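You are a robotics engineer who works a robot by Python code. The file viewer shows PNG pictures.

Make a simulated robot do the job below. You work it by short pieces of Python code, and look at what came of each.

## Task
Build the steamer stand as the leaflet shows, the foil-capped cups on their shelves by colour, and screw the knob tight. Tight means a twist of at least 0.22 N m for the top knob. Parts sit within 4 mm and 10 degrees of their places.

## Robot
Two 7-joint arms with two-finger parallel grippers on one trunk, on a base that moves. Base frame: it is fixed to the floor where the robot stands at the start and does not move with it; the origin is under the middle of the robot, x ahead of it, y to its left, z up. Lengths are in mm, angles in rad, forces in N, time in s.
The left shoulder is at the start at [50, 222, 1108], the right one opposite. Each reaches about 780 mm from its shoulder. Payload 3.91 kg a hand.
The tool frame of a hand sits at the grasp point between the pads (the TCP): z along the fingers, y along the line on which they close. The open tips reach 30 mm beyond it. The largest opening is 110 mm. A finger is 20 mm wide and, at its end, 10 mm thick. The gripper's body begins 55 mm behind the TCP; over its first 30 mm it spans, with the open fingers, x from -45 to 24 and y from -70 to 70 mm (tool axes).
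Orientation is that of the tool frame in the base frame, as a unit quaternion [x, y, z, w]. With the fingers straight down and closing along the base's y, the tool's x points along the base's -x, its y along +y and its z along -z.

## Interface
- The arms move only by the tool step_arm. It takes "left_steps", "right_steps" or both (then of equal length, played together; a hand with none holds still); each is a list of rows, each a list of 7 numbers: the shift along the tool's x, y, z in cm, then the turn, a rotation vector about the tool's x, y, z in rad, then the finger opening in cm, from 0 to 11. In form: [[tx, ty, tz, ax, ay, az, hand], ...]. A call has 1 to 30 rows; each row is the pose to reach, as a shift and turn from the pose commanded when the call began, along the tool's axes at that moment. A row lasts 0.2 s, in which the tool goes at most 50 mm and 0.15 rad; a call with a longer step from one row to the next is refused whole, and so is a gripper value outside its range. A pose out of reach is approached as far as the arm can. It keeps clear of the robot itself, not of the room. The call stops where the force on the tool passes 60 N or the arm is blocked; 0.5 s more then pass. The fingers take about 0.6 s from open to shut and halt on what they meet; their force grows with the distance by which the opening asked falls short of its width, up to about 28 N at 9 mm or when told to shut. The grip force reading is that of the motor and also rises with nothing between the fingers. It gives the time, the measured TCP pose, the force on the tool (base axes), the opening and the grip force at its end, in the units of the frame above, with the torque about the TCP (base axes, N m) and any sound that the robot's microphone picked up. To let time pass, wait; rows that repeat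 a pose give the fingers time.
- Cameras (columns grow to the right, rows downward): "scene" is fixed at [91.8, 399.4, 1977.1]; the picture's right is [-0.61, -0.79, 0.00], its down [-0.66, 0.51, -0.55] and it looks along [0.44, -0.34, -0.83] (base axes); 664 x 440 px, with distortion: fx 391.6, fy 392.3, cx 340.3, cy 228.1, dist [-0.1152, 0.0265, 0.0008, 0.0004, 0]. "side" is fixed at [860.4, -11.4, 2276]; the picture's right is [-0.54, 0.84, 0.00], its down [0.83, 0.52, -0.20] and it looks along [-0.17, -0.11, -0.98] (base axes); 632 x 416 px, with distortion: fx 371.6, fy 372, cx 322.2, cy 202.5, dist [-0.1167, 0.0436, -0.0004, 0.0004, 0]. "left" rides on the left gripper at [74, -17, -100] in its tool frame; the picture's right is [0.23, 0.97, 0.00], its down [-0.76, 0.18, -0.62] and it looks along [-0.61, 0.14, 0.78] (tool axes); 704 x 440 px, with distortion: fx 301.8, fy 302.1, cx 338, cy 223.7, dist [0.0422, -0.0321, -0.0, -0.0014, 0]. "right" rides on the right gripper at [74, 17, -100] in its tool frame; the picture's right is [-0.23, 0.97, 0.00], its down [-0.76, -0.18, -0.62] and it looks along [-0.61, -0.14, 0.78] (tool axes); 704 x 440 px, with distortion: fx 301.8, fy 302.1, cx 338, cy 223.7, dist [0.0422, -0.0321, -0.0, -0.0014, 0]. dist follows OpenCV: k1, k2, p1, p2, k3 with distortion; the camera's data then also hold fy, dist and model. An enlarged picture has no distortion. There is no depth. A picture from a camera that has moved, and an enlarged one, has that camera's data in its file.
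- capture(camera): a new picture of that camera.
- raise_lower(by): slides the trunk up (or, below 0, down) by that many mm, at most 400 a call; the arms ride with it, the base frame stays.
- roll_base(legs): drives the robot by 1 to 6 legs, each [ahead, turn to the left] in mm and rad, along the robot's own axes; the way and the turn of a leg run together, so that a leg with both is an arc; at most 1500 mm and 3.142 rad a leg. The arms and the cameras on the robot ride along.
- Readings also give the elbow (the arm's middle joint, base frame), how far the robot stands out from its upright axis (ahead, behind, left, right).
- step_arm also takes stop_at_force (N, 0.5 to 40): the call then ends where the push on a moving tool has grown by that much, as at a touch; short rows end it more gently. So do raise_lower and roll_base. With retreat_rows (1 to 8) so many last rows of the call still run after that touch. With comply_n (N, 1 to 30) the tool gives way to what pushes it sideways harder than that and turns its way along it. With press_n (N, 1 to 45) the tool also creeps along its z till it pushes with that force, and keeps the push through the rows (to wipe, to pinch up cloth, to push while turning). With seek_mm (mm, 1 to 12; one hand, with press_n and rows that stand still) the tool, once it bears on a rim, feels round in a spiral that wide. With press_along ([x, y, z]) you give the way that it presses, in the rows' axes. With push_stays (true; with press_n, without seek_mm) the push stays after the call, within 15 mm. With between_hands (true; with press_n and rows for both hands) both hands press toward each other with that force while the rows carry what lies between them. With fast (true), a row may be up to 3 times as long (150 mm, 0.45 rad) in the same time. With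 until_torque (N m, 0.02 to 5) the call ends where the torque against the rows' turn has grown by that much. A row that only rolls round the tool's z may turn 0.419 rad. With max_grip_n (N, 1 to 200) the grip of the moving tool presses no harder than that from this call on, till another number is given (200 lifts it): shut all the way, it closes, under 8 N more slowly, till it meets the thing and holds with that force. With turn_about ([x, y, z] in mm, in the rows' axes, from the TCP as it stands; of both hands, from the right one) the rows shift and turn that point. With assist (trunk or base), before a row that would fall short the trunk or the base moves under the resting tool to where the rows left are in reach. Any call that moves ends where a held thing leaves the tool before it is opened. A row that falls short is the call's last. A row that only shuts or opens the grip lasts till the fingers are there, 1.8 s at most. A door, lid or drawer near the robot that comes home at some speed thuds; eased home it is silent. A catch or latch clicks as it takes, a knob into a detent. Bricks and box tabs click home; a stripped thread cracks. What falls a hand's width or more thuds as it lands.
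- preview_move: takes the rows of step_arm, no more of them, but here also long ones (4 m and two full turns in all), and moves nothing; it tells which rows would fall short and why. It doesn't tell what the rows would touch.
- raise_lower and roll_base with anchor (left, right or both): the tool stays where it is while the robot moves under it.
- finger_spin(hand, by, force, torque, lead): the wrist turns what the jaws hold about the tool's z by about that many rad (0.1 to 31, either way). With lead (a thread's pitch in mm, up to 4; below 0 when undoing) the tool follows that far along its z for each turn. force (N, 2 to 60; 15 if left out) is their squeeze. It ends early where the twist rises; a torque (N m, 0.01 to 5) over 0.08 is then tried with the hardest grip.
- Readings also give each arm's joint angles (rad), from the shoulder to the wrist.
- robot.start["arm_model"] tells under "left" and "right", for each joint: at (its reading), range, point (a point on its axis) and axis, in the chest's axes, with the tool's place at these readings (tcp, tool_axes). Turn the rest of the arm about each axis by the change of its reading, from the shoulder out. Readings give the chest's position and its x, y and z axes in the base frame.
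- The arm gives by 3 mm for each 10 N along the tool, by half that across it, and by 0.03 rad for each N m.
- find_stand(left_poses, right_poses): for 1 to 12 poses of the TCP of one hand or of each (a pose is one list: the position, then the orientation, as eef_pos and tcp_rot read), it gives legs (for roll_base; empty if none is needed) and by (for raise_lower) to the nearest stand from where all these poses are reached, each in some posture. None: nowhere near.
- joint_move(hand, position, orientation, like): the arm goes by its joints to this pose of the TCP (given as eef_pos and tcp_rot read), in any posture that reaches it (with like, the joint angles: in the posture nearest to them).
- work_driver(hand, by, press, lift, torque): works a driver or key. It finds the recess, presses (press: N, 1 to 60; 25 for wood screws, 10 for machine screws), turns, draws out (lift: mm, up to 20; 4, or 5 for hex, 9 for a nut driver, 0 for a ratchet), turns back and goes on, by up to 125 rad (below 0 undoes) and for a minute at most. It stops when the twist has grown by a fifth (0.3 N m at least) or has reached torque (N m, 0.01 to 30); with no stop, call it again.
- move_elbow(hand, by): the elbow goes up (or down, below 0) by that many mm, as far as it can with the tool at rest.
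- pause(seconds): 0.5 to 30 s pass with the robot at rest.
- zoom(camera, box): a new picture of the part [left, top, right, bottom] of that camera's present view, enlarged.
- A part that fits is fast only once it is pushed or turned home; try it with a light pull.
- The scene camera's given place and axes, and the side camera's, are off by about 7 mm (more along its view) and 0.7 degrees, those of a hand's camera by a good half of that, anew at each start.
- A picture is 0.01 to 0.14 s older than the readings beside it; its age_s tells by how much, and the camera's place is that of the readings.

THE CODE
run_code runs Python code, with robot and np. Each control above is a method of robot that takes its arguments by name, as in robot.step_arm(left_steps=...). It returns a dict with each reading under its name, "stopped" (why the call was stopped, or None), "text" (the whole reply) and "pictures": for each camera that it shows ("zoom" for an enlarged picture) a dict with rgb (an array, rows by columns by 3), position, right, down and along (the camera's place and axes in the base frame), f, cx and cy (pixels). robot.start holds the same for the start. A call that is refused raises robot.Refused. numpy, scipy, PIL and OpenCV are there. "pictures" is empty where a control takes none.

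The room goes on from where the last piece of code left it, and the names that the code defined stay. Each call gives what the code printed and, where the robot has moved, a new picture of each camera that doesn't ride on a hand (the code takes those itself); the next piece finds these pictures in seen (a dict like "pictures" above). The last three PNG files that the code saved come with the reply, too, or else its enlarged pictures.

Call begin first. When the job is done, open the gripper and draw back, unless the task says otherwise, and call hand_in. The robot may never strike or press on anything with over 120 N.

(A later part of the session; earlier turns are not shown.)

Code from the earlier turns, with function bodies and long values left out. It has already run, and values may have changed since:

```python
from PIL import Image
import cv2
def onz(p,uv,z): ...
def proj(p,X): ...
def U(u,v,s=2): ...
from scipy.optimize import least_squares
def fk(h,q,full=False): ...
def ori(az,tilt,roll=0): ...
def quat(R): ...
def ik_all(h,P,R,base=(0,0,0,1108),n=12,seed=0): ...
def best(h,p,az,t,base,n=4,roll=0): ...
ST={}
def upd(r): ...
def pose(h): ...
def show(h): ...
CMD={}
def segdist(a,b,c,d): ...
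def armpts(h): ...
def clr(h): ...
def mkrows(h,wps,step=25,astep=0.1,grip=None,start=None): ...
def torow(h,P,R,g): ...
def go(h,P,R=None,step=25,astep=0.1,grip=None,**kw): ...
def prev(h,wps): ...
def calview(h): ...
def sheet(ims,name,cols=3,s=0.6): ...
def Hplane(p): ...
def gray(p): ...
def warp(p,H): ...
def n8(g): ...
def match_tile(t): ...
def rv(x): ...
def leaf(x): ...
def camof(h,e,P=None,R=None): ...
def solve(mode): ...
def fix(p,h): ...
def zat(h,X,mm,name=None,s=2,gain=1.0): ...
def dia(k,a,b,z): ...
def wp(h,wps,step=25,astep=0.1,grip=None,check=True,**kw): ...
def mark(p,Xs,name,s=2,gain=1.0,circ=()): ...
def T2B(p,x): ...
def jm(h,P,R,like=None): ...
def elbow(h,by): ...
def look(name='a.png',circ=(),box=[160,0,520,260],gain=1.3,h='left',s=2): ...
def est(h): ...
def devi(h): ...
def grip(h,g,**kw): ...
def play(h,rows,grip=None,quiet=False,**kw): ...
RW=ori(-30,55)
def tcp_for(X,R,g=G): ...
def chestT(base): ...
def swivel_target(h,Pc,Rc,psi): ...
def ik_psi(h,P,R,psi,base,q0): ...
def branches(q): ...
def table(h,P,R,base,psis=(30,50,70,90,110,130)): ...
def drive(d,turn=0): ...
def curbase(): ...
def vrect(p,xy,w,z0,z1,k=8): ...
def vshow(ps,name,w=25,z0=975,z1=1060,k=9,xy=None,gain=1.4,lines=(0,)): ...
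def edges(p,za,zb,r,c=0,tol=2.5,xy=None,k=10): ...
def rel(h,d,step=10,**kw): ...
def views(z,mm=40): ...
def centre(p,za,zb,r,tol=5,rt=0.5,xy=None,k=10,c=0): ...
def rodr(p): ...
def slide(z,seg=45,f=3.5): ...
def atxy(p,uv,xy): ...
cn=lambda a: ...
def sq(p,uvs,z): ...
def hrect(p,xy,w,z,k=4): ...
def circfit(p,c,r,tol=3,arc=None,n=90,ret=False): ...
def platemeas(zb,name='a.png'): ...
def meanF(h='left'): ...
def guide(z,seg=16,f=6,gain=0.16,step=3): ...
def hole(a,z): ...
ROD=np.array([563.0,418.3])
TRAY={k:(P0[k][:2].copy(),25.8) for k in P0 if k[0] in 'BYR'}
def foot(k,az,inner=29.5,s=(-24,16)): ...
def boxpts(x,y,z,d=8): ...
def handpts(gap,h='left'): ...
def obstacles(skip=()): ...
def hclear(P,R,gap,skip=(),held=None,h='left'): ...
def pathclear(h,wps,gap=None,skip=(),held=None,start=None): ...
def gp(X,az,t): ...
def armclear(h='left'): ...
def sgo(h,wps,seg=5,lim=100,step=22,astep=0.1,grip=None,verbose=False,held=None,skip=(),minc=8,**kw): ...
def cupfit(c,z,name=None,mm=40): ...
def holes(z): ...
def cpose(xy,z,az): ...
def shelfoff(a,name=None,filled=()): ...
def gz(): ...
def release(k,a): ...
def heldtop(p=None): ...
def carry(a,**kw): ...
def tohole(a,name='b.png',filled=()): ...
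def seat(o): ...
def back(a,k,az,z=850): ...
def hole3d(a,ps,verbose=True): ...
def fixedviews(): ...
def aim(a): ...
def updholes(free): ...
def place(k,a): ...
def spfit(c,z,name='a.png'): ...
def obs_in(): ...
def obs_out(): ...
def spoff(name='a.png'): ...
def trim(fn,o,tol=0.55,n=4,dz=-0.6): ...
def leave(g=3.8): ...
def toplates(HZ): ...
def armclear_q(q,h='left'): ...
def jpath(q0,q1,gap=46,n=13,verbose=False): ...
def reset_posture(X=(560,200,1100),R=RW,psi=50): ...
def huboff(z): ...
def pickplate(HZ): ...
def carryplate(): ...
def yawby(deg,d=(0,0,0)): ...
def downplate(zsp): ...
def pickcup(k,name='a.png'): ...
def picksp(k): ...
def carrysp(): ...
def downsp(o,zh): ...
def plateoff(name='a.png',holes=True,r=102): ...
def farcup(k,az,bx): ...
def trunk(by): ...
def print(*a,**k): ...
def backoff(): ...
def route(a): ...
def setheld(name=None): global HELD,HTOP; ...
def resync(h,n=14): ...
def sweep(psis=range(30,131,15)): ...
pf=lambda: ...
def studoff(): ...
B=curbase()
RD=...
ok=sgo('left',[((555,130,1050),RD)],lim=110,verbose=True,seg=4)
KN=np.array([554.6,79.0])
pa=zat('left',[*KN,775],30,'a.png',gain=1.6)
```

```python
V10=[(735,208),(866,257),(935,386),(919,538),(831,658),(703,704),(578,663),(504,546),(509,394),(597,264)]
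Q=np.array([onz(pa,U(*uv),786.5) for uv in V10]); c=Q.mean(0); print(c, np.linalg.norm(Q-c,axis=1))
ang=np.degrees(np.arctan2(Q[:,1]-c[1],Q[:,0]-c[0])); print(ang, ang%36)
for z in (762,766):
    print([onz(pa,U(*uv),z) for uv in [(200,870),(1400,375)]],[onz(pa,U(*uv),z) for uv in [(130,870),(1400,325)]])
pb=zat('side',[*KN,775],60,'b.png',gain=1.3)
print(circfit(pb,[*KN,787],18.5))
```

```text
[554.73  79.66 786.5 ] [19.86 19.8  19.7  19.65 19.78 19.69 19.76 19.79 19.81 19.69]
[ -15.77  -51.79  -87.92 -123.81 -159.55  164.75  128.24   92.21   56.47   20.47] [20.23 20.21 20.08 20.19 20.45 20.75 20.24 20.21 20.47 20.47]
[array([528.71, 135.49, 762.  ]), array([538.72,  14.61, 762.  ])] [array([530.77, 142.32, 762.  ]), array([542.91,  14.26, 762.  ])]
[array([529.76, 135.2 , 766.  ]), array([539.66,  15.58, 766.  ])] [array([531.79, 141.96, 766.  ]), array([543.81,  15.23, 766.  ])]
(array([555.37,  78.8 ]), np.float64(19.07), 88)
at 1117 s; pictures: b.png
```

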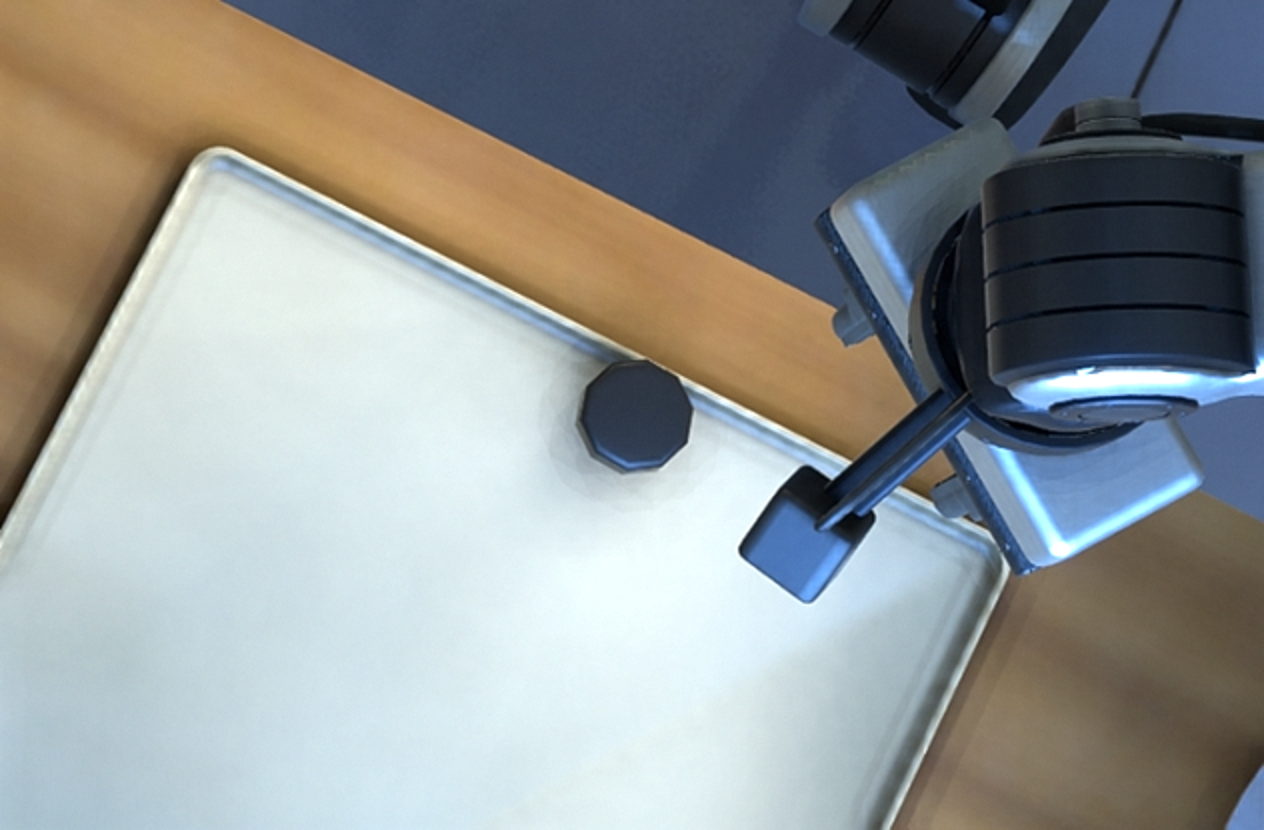

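```python
RK=ori(20.3,0)
ok=sgo('left',[((555,85,930),RK),((554.8,79.2,850),RK)],lim=100,verbose=True,seg=4,grip=5.2); print(ok,ST['left_elbow'],armclear())
meanF()
print(ST["left joints allow a turn about the tool's z of"])
pa=zat('left',[*KN,775],45,'a.png',gain=1.5); print(est('left'))
```

```text
left at [555.   110.   996.67] dev [ 2.9   4.   -0.87] [0. 4. 9.] F [-0.1, -0.2, 0.7] gap 52.2 elb [409.3, 345.8, 1273.2] clr [308, 292, 304] q [ 2.09  0.49 -2.12  1.74 -1.14  1.24  0.93]
left at [555.    90.   943.33] dev [ 4.1   2.4  -0.43] [-1.  6.  4.] F [-0.2, 0.2, 0.0] gap 52.2 elb [429.8, 316.0, 1256.4] clr [294, 281, 326] q [ 2.01  0.39 -2.2   1.71 -1.18  1.11  1.37]
left at [554.85  80.65 870.  ] dev [1.45 2.25 1.3 ] [ 4. -1. -3.] F [-0.1, 0.2, -0.2] gap 52.2 elb [447.5, 300.4, 1213.8] clr [259, 251, 334] q [ 1.85  0.33 -2.24  1.67 -1.32  1.    1.53]
left at [554.8  79.2 850. ] dev [2.  1.4 1.4] [ 7. -3. -0.] F [-0.5, 0.0, 0.2] gap 52.2 elb [451.2, 296.9, 1196.0] clr [246, 241, 337] q [ 1.8   0.33 -2.23  1.65 -1.37  0.99  1.56]
  hand clr (32.2, 'finger', 'knob') arm clr (197, 'lid')
True [451.2, 296.9, 1196.0] (197, 'lid')
[4.538, -1.571]
(array([556.22,  80.39, 851.97]), array([[ 0.94,  0.35,  0.  ],
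       [ 0.35, -0.94,  0.01],
       [ 0.  , -0.  , -1.  ]]))
at 1122 s; pictures: scene, side, a.png
```

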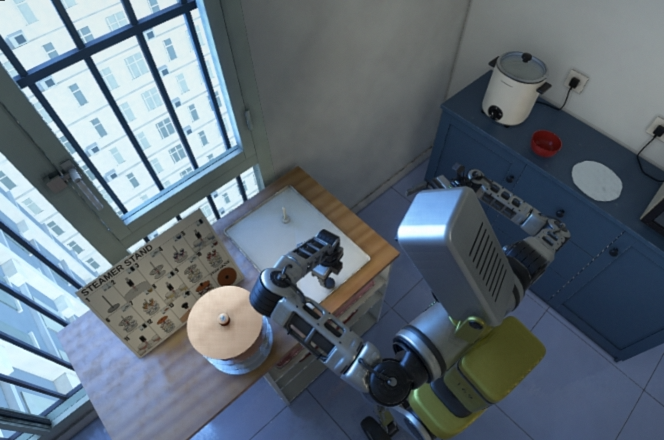

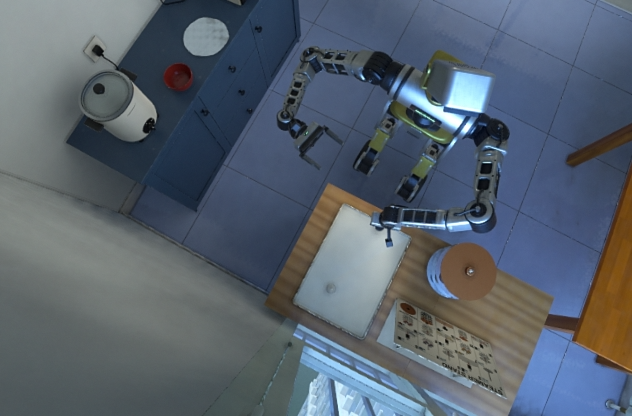

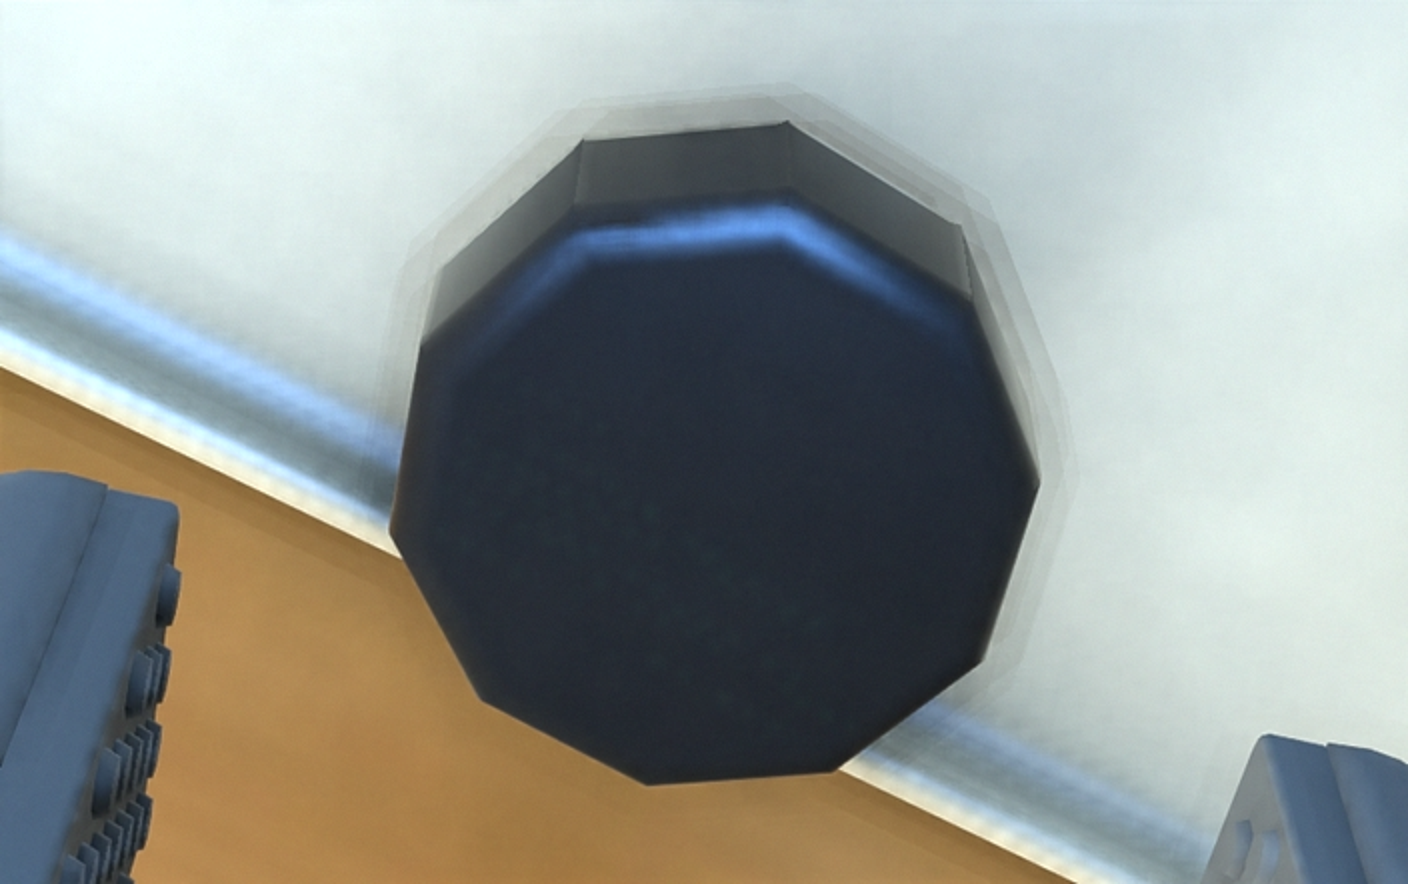

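```python
top=[(795,190),(974,303),(1040,483),(982,661),(839,770),(648,785),(480,699),(390,531),(421,345),(575,207)]
low=[(441,269),(582,140),(789,122),(961,225)]
for z in (784,786.5,789):
    Q=np.array([onz(pa,U(*uv),z) for uv in top]); c=Q.mean(0); print(c, np.linalg.norm(Q-c,axis=1).mean(), (np.degrees(np.arctan2(Q[:,1]-c[1],Q[:,0]-c[0]))%36).mean())
Q=np.array([onz(pa,U(*uv),786.5) for uv in top]); c=Q.mean(0)
for z in (770,772,774,776):
    L=np.array([onz(pa,U(*uv),z) for uv in low]); print(z,(L-Q[[8,9,0,1]])[:,:2].mean(0))
for z in (762,766,770):
    print([onz(pa,U(*uv),z) for uv in [(0,345),(1100,875)]])
```

```text
[554.6   78.56 784.  ] 20.084017380962965 20.365759648834434
[555.61  79.19 786.5 ] 19.780402879517283 20.365759648834405
[556.63  79.81 789.  ] 19.476788378071575 20.36575964883442
770 [-1.57 -0.8 ]
772 [-0.95 -0.44]
774 [-0.33 -0.08]
776 [0.3  0.28]
[array([529.01, 119.35, 762.  ]), array([536.68,  32.27, 762.  ])]
[array([530.99, 119.37, 766.  ]), array([538.5 ,  34.15, 766.  ])]
[array([532.97, 119.39, 770.  ]), array([540.32,  36.02, 770.  ])]
at 1122 s; pictures: none, as the robot has not moved
```

```python
def decafit(p,c,z,yaw=20.3,R=20.0,sides=None):
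    "fit the far silhouette of the ten-sided head; returns centre, yaw"
    g=cv2.GaussianBlur(np.log(p['rgb'].astype('float32').sum(2)+30),(0,0),0.8)
    t=np.arange(-3,3.01,0.05); x=np.array([c[0],c[1],yaw])
    for it in range(3):
        A=[];y=[]
        for k in range(10):
            a=np.radians(x[2]+18+36*k); n=np.array([np.cos(a),np.sin(a)]); tt=np.array([-n[1],n[0]])
            v=x[:2]+n*19-p['position'][:2]; zz=z if v@n>0 else z-11.5
            for s in (-4,-2,0,2,4):
                X=np.c_[x[:2]+n*(R*np.cos(np.pi/10)+t[:,None])+tt*s,t*0+zz]; uv=proj(p,X).astype('float32')
                if (uv<1).any() or (uv[:,0]>g.shape[1]-2).any() or (uv[:,1]>g.shape[0]-2).any(): continue
                pr=cv2.remap(g,uv[None,:,0],uv[None,:,1],cv2.INTER_LINEAR)[0]; gr=np.convolve(np.gradient(pr),np.ones(5)/5,'same')
                j=gr.argmax()
                if gr[j]>0.02: A.append([n[0],n[1],-s*np.pi/180]); y.append(t[j])
        A=np.array(A);y=np.array(y); d=least_squares(lambda d:A@d-y,np.zeros(3),loss='cauchy',f_scale=0.2).x; x+=d
    return x[:2],x[2],len(y),np.median(np.abs(A@d-y))
def knoff(name='a.png'):
    meanF(); p=zat('left',[*KN,780],45,name,gain=1.5); f=decafit(p,KN,785); P=p['P']+p['R'][:,2]*(p['P'][2]-780)
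    print(f,'tcp',p['P'],'off',f[0]-P[:2]); return f[0]-P[:2]
KN=np.array([555.0,78.9]); o=knoff()
rel('left',(o[0]*.7,o[1]*.7,-28),step=6,quiet=True); o=knoff()
ok=rel('left',(o[0]*.7,o[1]*.7,800-est('left')[0][2]),step=3,stop_at_force=3); o=knoff()
```

```text
(array([554.94,  78.88]), np.float64(20.617190986898958), 50, np.float64(0.051914034416445)) tcp [556.28  80.38 852.02] off [-1.43 -1.87]
(array([554.19,  79.73]), np.float64(20.408221704342647), 50, np.float64(0.05825606164750182)) tcp [555.23  79.93 823.23] off [-1.02 -0.45]
left at [553.09  77.58 798.77] dev [ 2.21  0.22 -0.27] [ 6.  1. -3.] F [-0.7, 0.2, 0.3] gap 52.2 elb [458.1, 290.3, 1154.9] clr [216, 215, 339] q [ 1.64  0.3  -2.22  1.57 -1.49  0.95  1.58]
(array([554.12,  79.33]), np.float64(19.83367678959916), 50, np.float64(0.15183073637150307)) tcp [555.23  78.81 799.18] off [-1.09  0.4 ]
at 1127 s; pictures: scene, side, a.png
```

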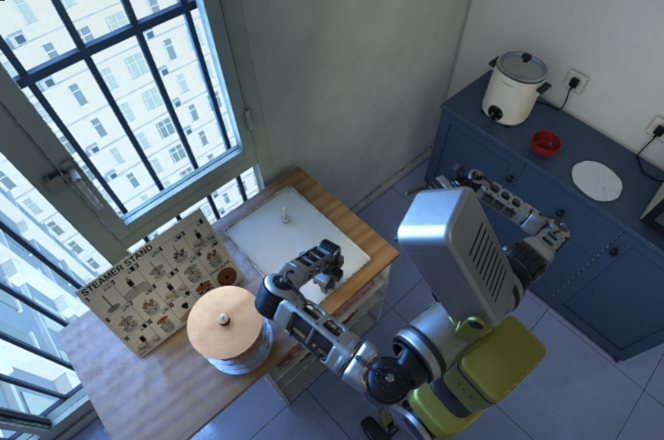

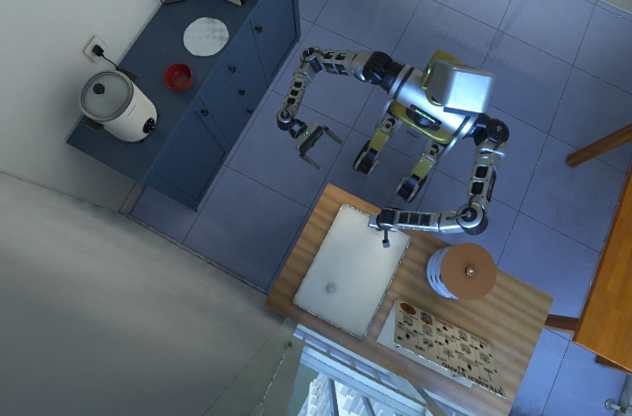

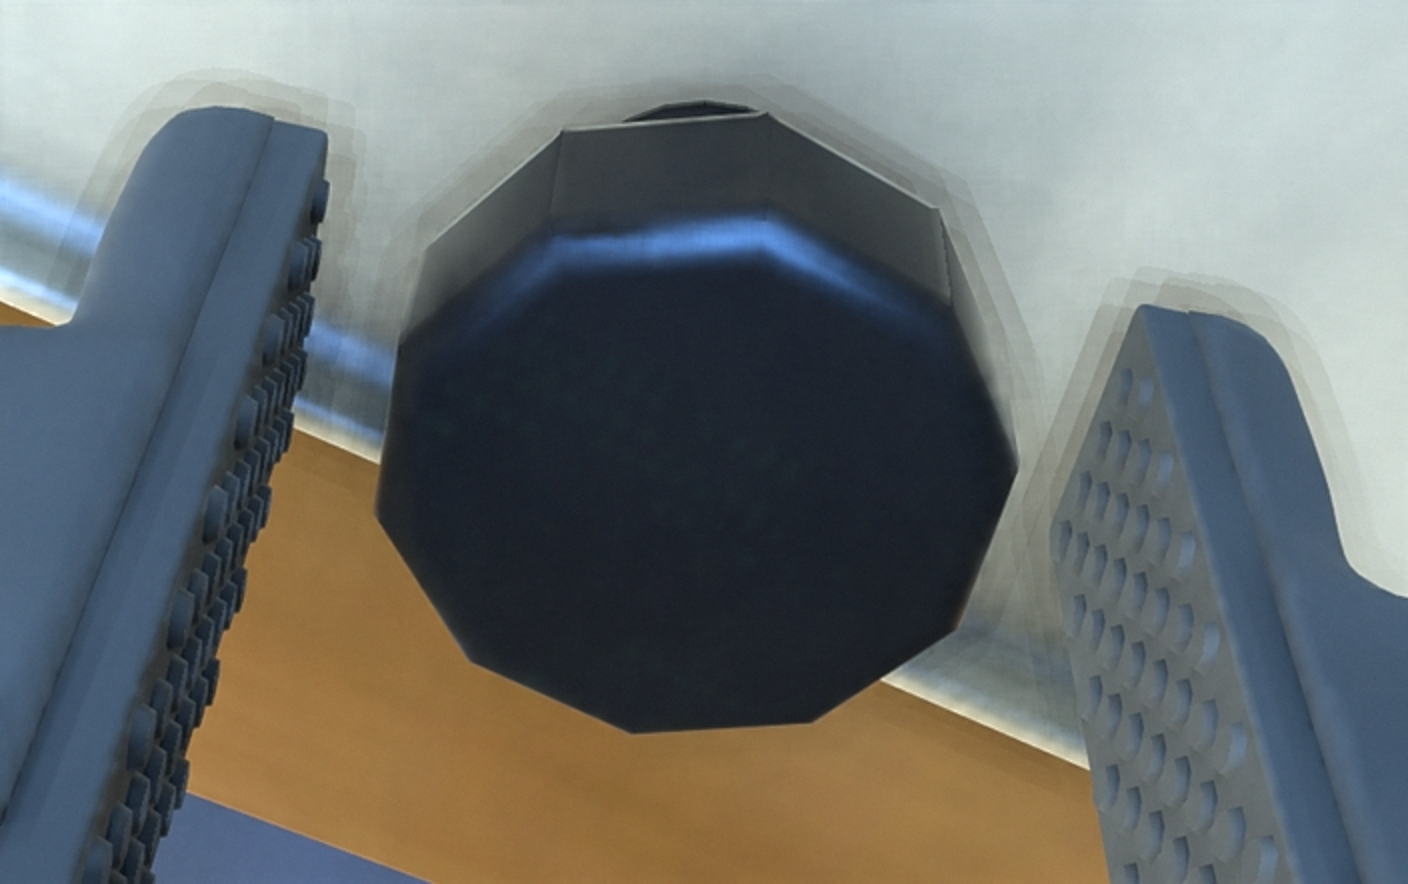

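```python
rel('left',(o[0]*.7,o[1]*.7,0.3),quiet=True); o=knoff()
if np.linalg.norm(o)>0.6:
    rel('left',(o[0]*.7,o[1]*.7,0),quiet=True); o=knoff()
grip('left',0,max_grip_n=200); print(meanF()); o=knoff(); ZG=est('left')[0][2]; print('ZG',ZG)
ok=rel('left',(0,0,25),step=3,stop_at_force=6); print(meanF())
P,R=est('left'); pk=zat('left',P+R[:,2]*19,45,'b.png',gain=1.5)
```

```text
(array([553.75,  79.89]), np.float64(19.615474500835887), 50, np.float64(0.15857096501741563)) tcp [554.35  79.71 799.17] off [-0.59  0.08]
gap 38.2 gf 28.2 F [-0.1, 0.9, -0.3] T [-0.02, -0.01, 0.0]
[ 0.03 -0.02 -0.21]
(array([553.38,  79.7 ]), np.float64(20.447101020701247), 50, np.float64(0.1080788128538693)) tcp [553.63  79.71 799.2 ] off [-0.27 -0.12]
ZG 799.2014416379448
left at [552.32  77.85 824.07] dev [1.58 1.75 0.03] [ 7. -3. -0.] F [0.3, 0.7, 0.6] gap 38.2 elb [453.8, 300.8, 1171.2] clr [224, 222, 338] q [ 1.7   0.33 -2.19  1.62 -1.46  0.99  1.58]
[ 0.12  0.16 -0.17]
at 1132 s; pictures: scene, side, a.png, b.png
```

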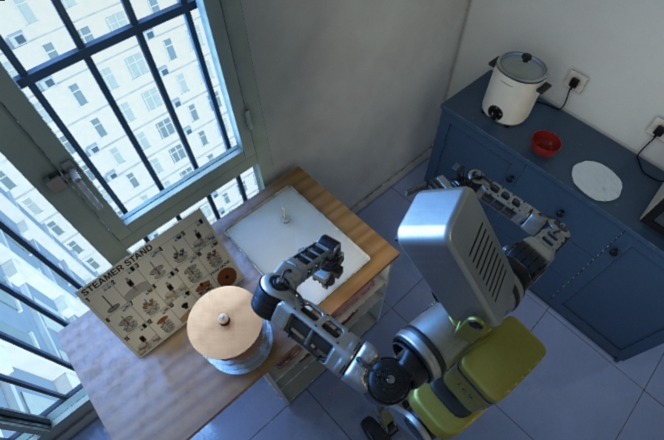

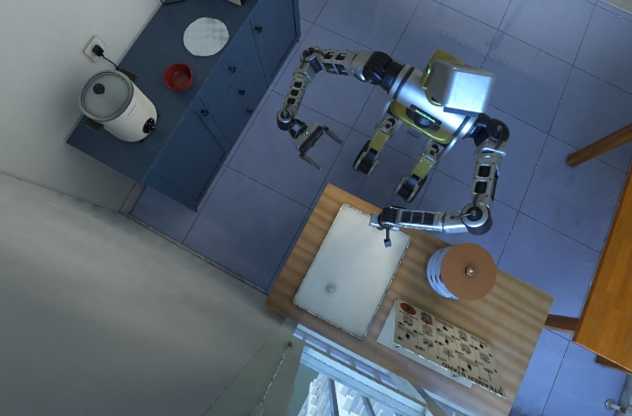

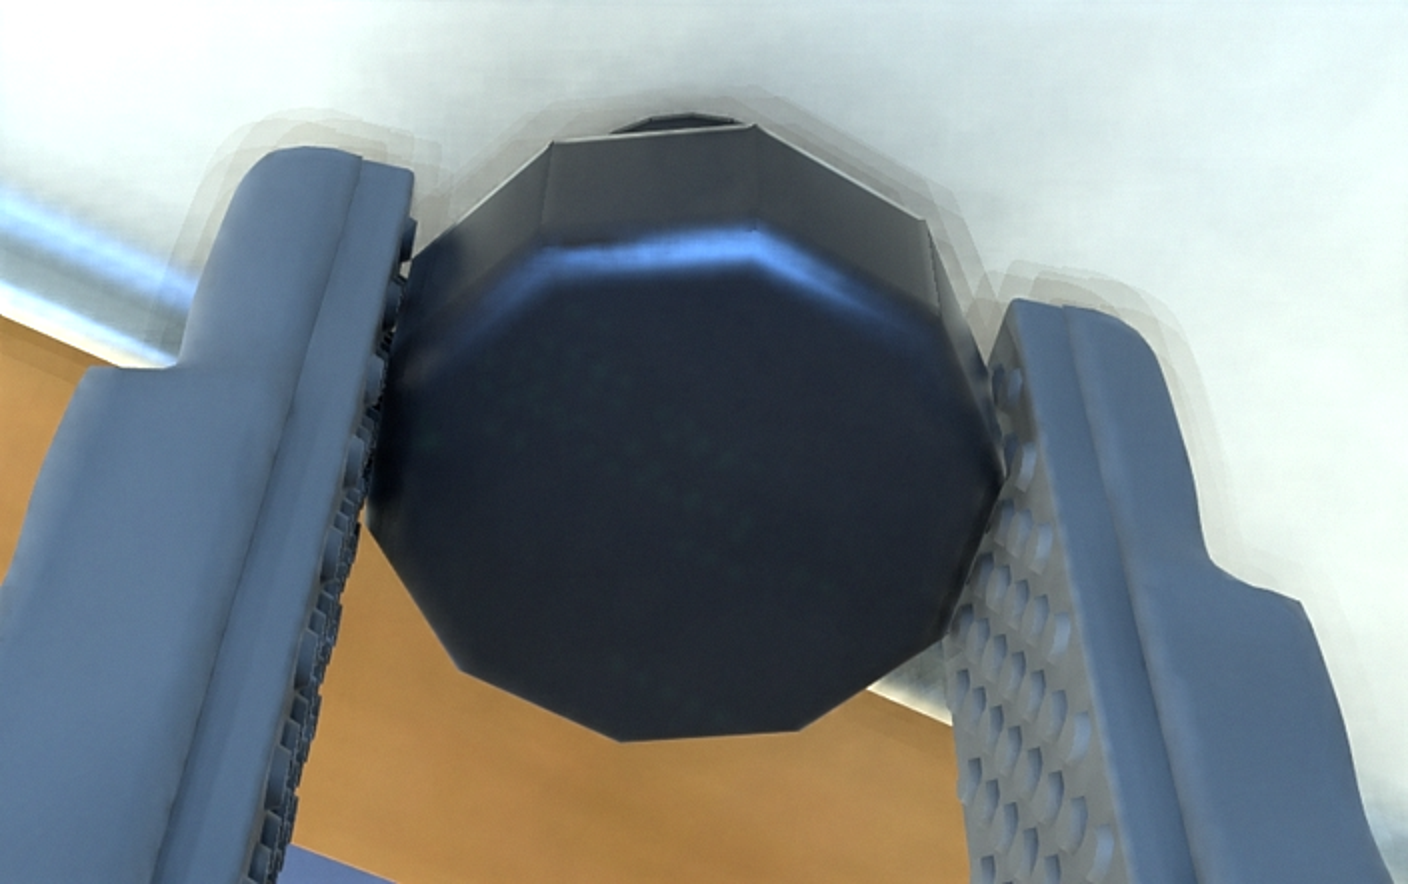

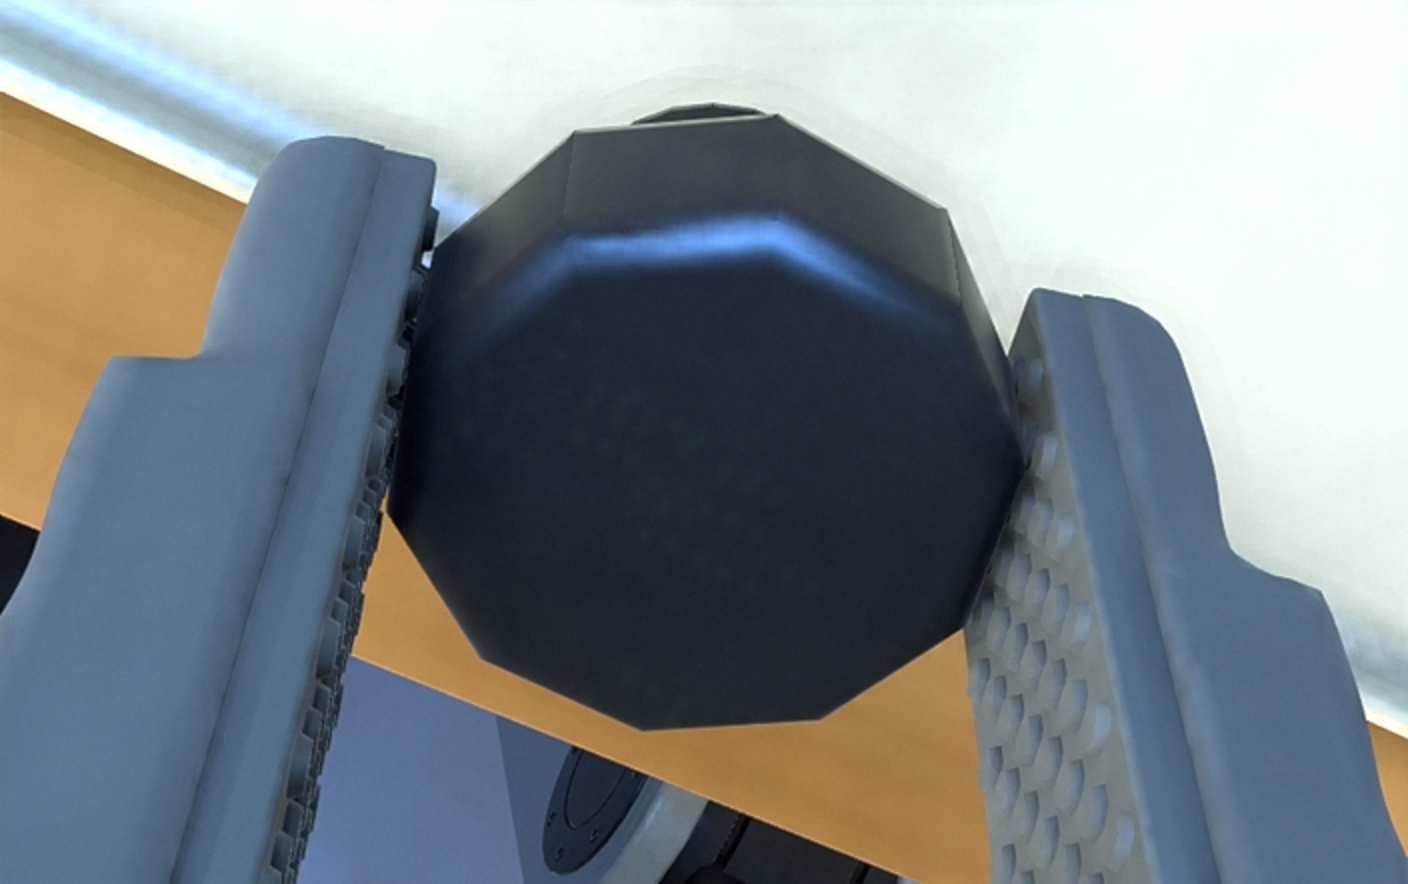

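```python
del TRAY['knob']; KH=(20,-27,10)
ok=sgo('left',[((555,100,1000),RK),((556,200,1095),RK)],lim=100,verbose=True,seg=5,held=KH); print(ok,ST['left_elbow'],armclear())
print(prev('left',[((*ROD,1095),RK),((*ROD,1040),RK)]))
print(sweep())
```

```text
left at [553.81  90.16 921.81] dev [4.79 0.74 0.89] [ 7. -3. -3.] F [0.0, 1.0, -0.7] gap 38.2 elb [434.4, 326.7, 1220.4] clr [259, 253, 327] q [ 1.89  0.43 -2.09  1.71 -1.32  1.17  1.52]
left at [ 555.14  114.29 1013.57] dev [1.76 1.01 0.63] [ 4. -1. -3.] F [0.2, 0.4, 0.3] gap 38.2 elb [409.0, 355.2, 1264.8] clr [299, 289, 303] q [ 2.06  0.53 -2.01  1.74 -1.19  1.34  1.44]
left at [ 555.86  185.71 1081.43] dev [0.64 1.39 0.77] [ 4. -1. -3.] F [-0.7, 0.9, -0.4] gap 38.2 elb [365.6, 400.9, 1279.9] clr [330, 305, 240] q [ 2.2   0.72 -2.    1.73 -1.11  1.52  1.26]
left at [ 556.  200. 1095.] dev [ 0.  -0.2  3.3] [ 5. -3. -3.] F [-0.3, 0.0, -0.1] gap 38.2 elb [358.8, 405.6, 1278.4] clr [335, 309, 232] q [ 2.23  0.75 -1.99  1.71 -1.11  1.57  1.22]
  hand clr (37.8, 'held', 'table') arm clr (224, 'lid')
True [358.8, 405.6, 1278.4] (311, 'lid')
every row is in reach
[(120, 1315, 326), (105, 1267, 303), (90, 1217, 255), (75, 1166, 201), (60, 1119, 152), (45, 1078, 114), (30, 1047, 97)]
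at 1137 s; pictures: scene, side
```

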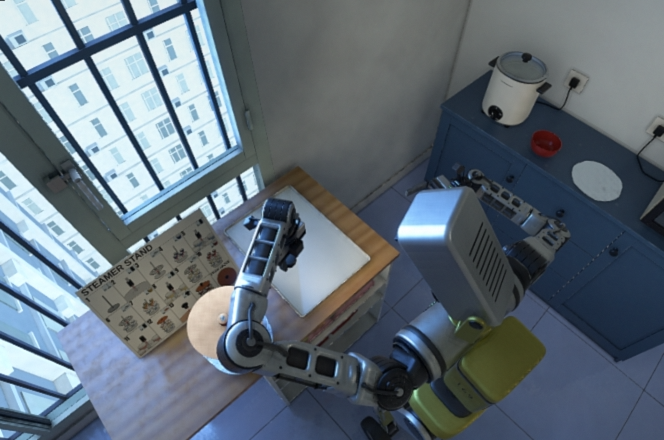

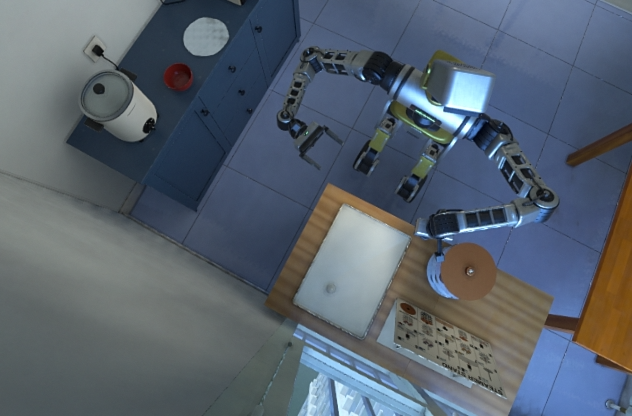

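```python
ok=sgo('left',[((*(ROD-[1,1]),1095),RK),((*(ROD-[1,1]),1068),RK)],lim=100,verbose=True,seg=5,held=KH,minc=5); print(ok,ST['left_elbow'],armclear())
CMD['right']=(CMD['right'][0],CMD['right'][1])
print(obs_in()); meanF()
print(est('left'),est('right')[0])
pr=zat('right',[*ROD,1020],40)
im,e=vrect(pr,ROD,40,985,1065,11); Image.fromarray(im).save('a.png'); print(e)
pl=zat('left',[*ROD,1015],45,'b.png',gain=1.3)
```

```text
left at [ 559.    308.65 1095.  ] dev [-2.    3.85  1.9 ] [ 6. -1. -3.] F [-0.1, 0.3, -0.5] gap 38.2 elb [314.4, 462.6, 1253.4] clr [349, 282, 136] q [ 2.28  0.99 -2.05  1.66 -1.2   1.67  0.96]
left at [ 562.   417.3 1095. ] dev [0.  0.3 3.4] [ 6.  1. -0.] F [0.4, 0.0, 0.0] gap 38.2 elb [284.3, 482.9, 1233.6] clr [358, 269, 84] q [ 2.29  1.12 -2.09  1.45 -1.3   1.75  0.64]
left at [ 562.   417.3 1068. ] dev [0.9 2.3 0. ] [ 4.  1. -5.] F [0.6, 0.1, 0.3] gap 38.2 elb [284.3, 481.4, 1221.6] clr [354, 242, 54] q [ 2.24  1.15 -2.1   1.5  -1.32  1.68  0.66]
  hand clr (14.1, 'held', 'rod') arm clr (248, 'rod')
True [284.3, 481.4, 1221.6] (248, 'rod')
right at [500. 130. 975.] dev [-0.2  0.4 -0.1] [ 2. -5. -1.] F [-0.4, -1.2, -0.1] gap 110.1 elb [254.1, -255.5, 863.1] clr [739, 477, 295] q [ 0.27  0.15 -0.82  1.77 -1.18  0.38 -1.55]
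True
(array([ 562.57,  419.05, 1068.58]), array([[ 0.94,  0.34,  0.  ],
       [ 0.34, -0.94,  0.01],
       [ 0.  , -0.  , -1.  ]])) [500.14 130.14 975.31]
[ 0.98 -0.19  0.  ]
at 1145 s; pictures: scene, side, a.png, b.png
```

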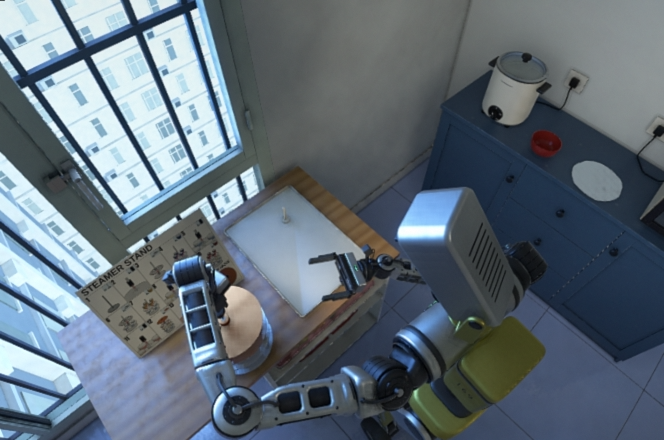

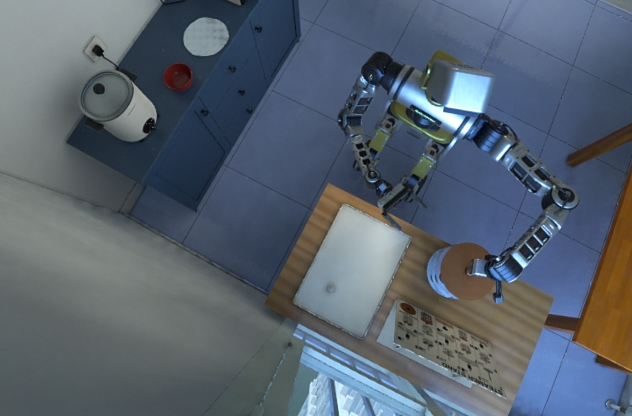

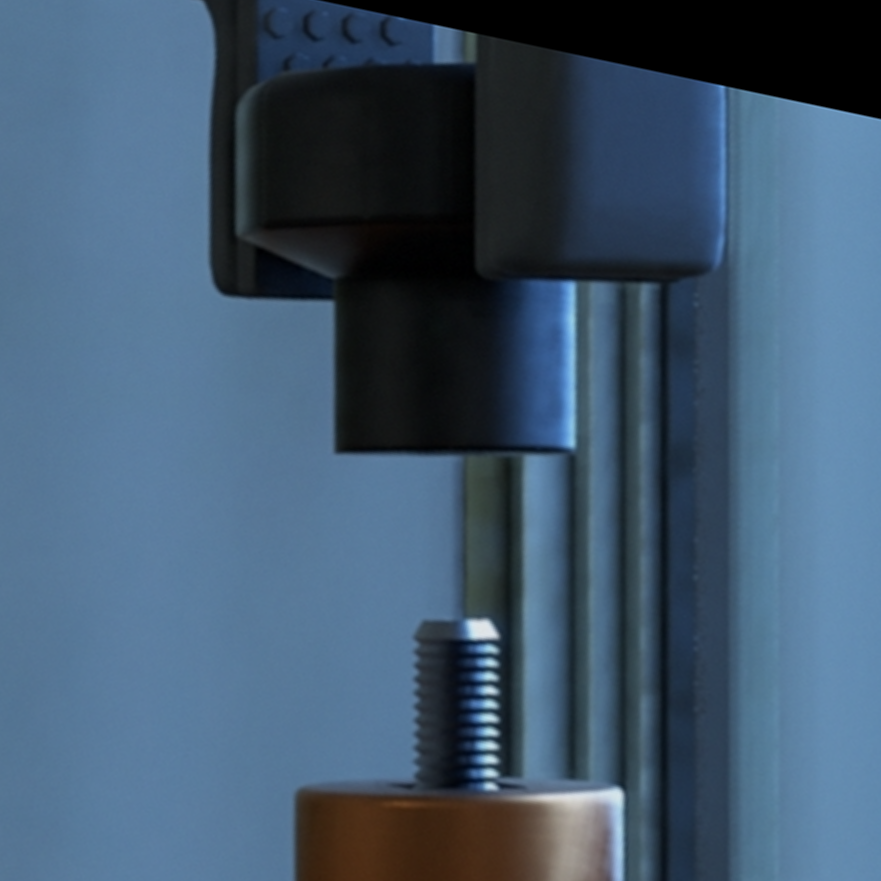

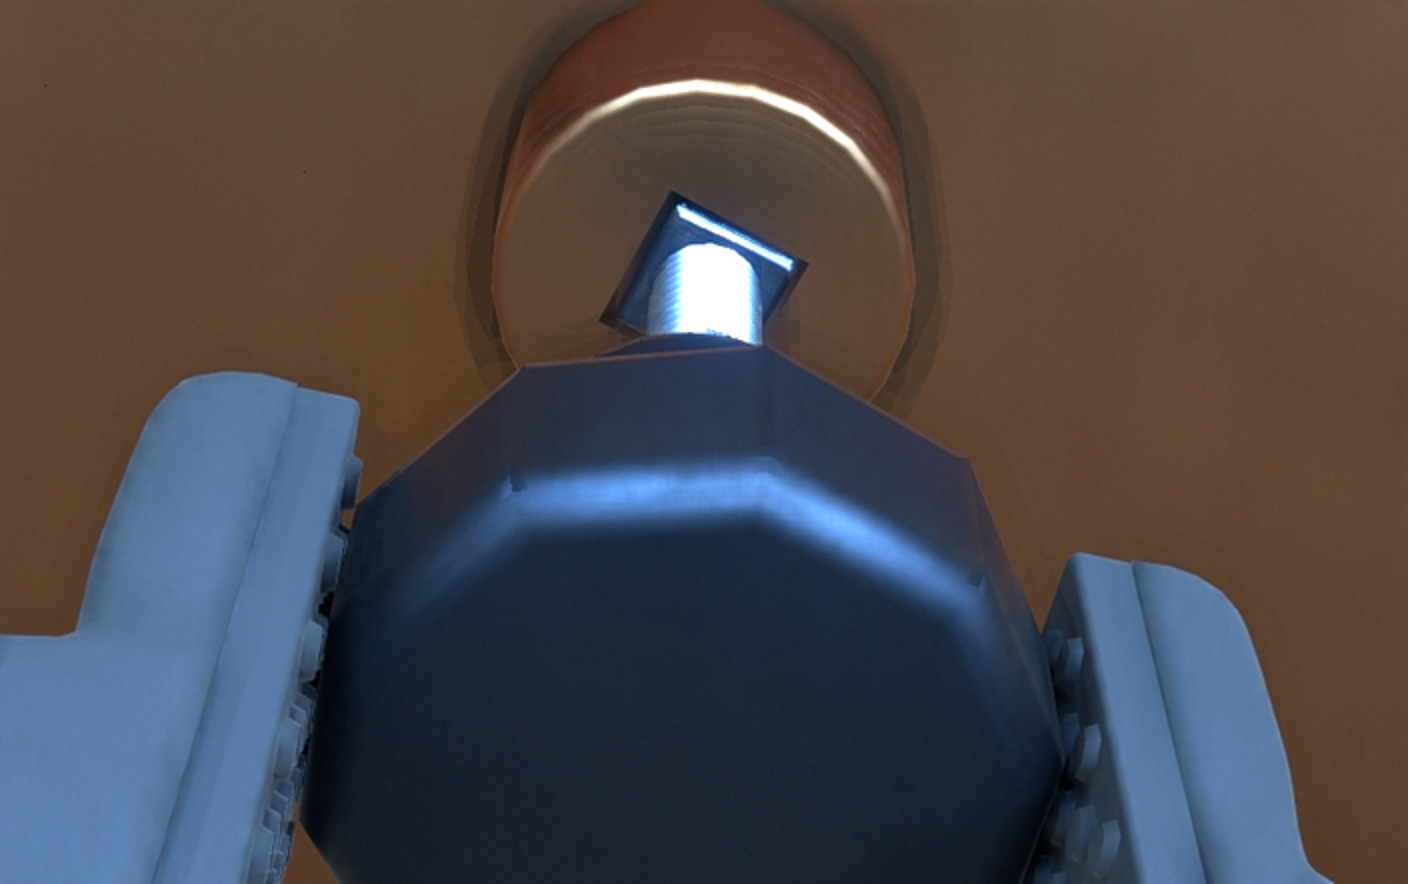

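```python
def kview(name='a.png',zf=None):
    P,R=est('left'); zf=P[2]-44.6 if zf is None else zf
    pr=zat('right',[*ROD,1015],40); im,e=vrect(pr,ROD,40,985,1065,9)
    if name: Image.fromarray(im).save(name)
    a=centre(pr,zf+2,zf+8,10.9,tol=4,c=1); h=centre(pr,982,990,14.95,tol=3,c=1)
    return P,a,h,pr
print(ST["left joints allow a turn about the tool's z of"])
P,a,h,pr=kview(); s=centre(pr,996,1004,3.7,tol=2,c=1); print(P,a,h,s)
P0=CMD['left'][0].copy()
print(prev('left',[(P0,ori(az,0)) for az in (80,140,80,0,-80,-160)]))
for az in (80,140):
    go('left',P0,ori(az,0),astep=0.15); meanF(); P,a,h,pr=kview(); print(az,P,(P[:2]-ROD)@a[2],a[:2],h[:2],ST["left joints allow a turn about the tool's z of"])
    pl=zat('left',[*ROD,1005],45,'b.png',gain=1.3); print(circfit(pl,[*ROD,993.3],14.6))
```

```text
[3.665, -2.269]
[ 562.57  419.05 1068.58] (1.4, 21.8, array([ 0.98, -0.19])) (1.75, 29.8, array([ 0.98, -0.19])) (1.6, 7.4, array([ 0.98, -0.19]))
left hand would fall short: row 6 (row 6: joint 3, 7 at its end (1 is at the shoulder); short by 2.0 mm and 0.716 rad; another posture of the arm reaches the last pose; with assist the robot looks for a place from which the rows are in reach)
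left at [ 562.   417.3 1068. ] dev [1.2 1.9 1.6] [ 4. -2.  3.] F [-1.0, -0.1, -0.2] gap 38.2 elb [284.2, 481.8, 1223.6] clr [357, 242, 54] q [ 2.26  1.14 -2.14  1.5  -1.31  1.67  1.7 ]
80 [ 563.02  418.47 1069.37] -0.014494810401548477 (2.1, 21.8) (1.7, 29.7) [4.712, -1.222]
(array([562.56, 418.77]), np.float64(14.73), 78)
left at [ 562.   417.3 1068. ] dev [1.3 2.2 1.2] [-1. -4.  0.] F [0.0, 0.6, 0.0] gap 38.2 elb [280.7, 484.0, 1232.3] clr [361, 242, 53] q [ 2.31  1.13 -2.21  1.5  -1.28  1.64  2.73]
140 [ 563.65  419.28 1070.38] 0.4603404347574706 (2.4, 21.8) (1.75, 29.8) [5.76, -0.175]
(array([563.54, 418.85]), np.float64(14.53), 77)
at 1149 s; pictures: scene, side, a.png, b.png
```

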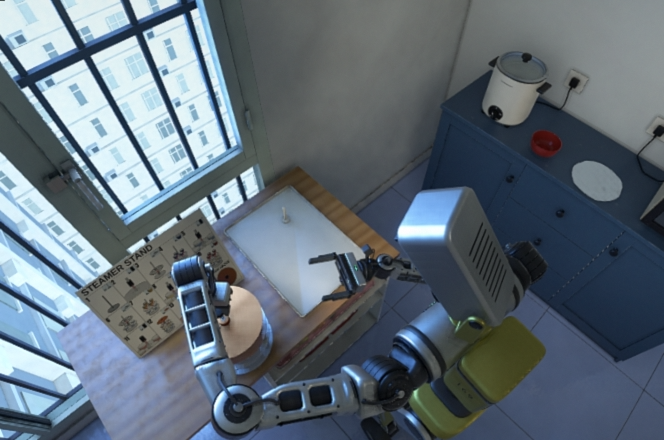

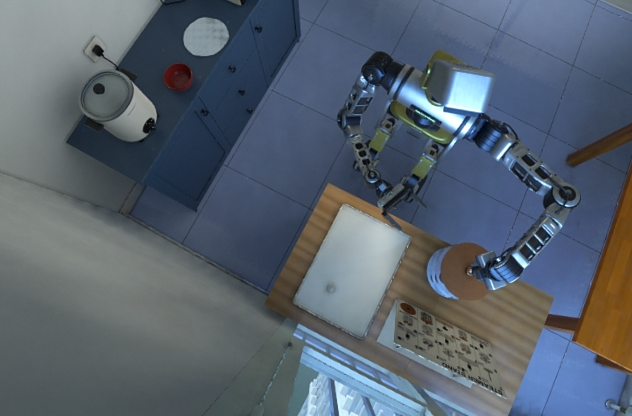

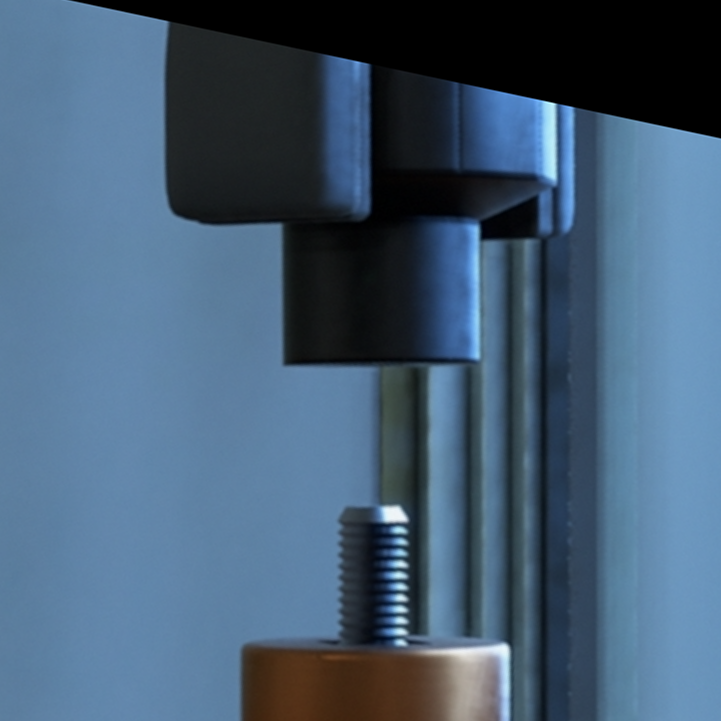

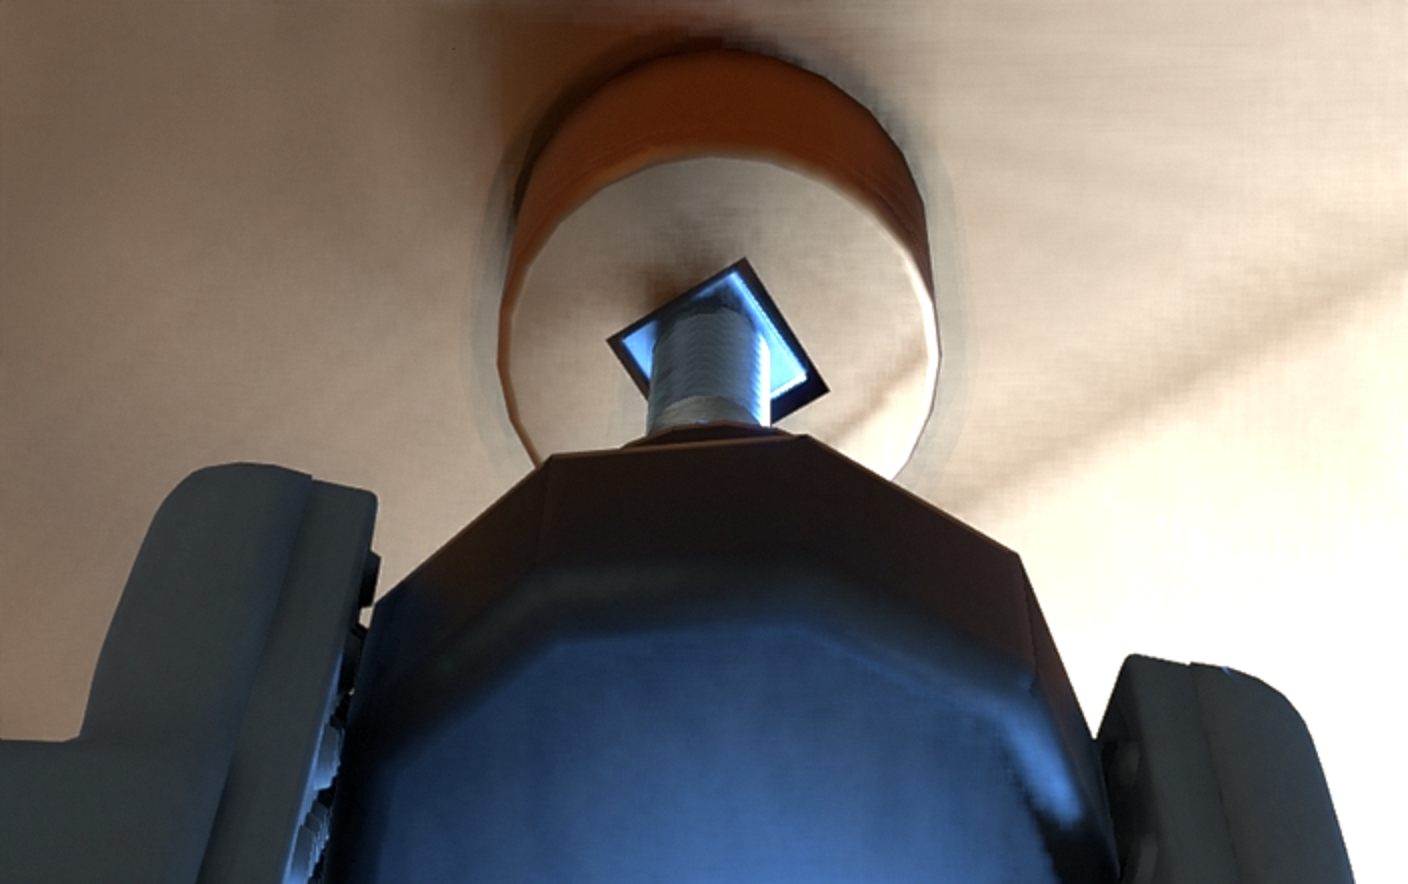

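```python
def koff():
    meanF(); P,a,h,pr=kview(); s=centre(pr,996,1004,3.7,tol=2,c=1)
    pl=zat('left',[*ROD,1005],45,'b.png',gain=1.3); f=circfit(pl,[*ROD,993.3],14.6); Pl,Rl=pl['P'],pl['R']; Pl=Pl+Rl[:,2]*45
    d=ROD-pl['position'][:2]; d/=np.linalg.norm(d); e3=np.array([d[1],-d[0]])
    hub=f[0]-np.array([0.15,0.3])
    A=np.array([2*a[2],e3,0.5*d]); y=np.array([2*(a[0]-s[0]),(Pl[:2]-hub)@e3,0.5*(Pl[:2]-hub)@d]); o=np.linalg.lstsq(A,y,rcond=None)[0]
    print('tcp',P,'shank',a[:2],'stud',s[:2],'hub',h[:2],'left hub',f,'off',o,'res',A@o-y); return o
rel('left',(-0.6,-0.5,-12),step=2,stop_at_force=3); o=koff()
o=trim(koff,o,tol=0.5,n=3,dz=-0.3)
```

```text
left at [ 561.4  416.8 1056. ] dev [0.5 1.3 1.4] [ 1. -4.  0.] F [0.5, -0.3, 0.1] gap 38.2 elb [278.0, 486.6, 1223.4] clr [358, 232, 42] q [ 2.26  1.16 -2.17  1.52 -1.31  1.63  2.75]
tcp [ 562.02  417.77 1057.53] shank (0.8, 21.8) stud (1.2, 7.4) hub (1.35, 29.8) left hub (array([563.12, 418.88]), np.float64(14.43), 71) off [-0.59 -0.87] res [-0.03 -0.02  0.11]
tcp [ 563.43  418.35 1057.06] shank (1.8, 21.8) stud (1.65, 7.3) hub (1.75, 29.8) left hub (array([563.8 , 418.62]), np.float64(14.49), 72) off [ 0.13 -0.05] res [-0.02 -0.01  0.09]
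at 1152 s; pictures: scene, side, a.png, b.png
```

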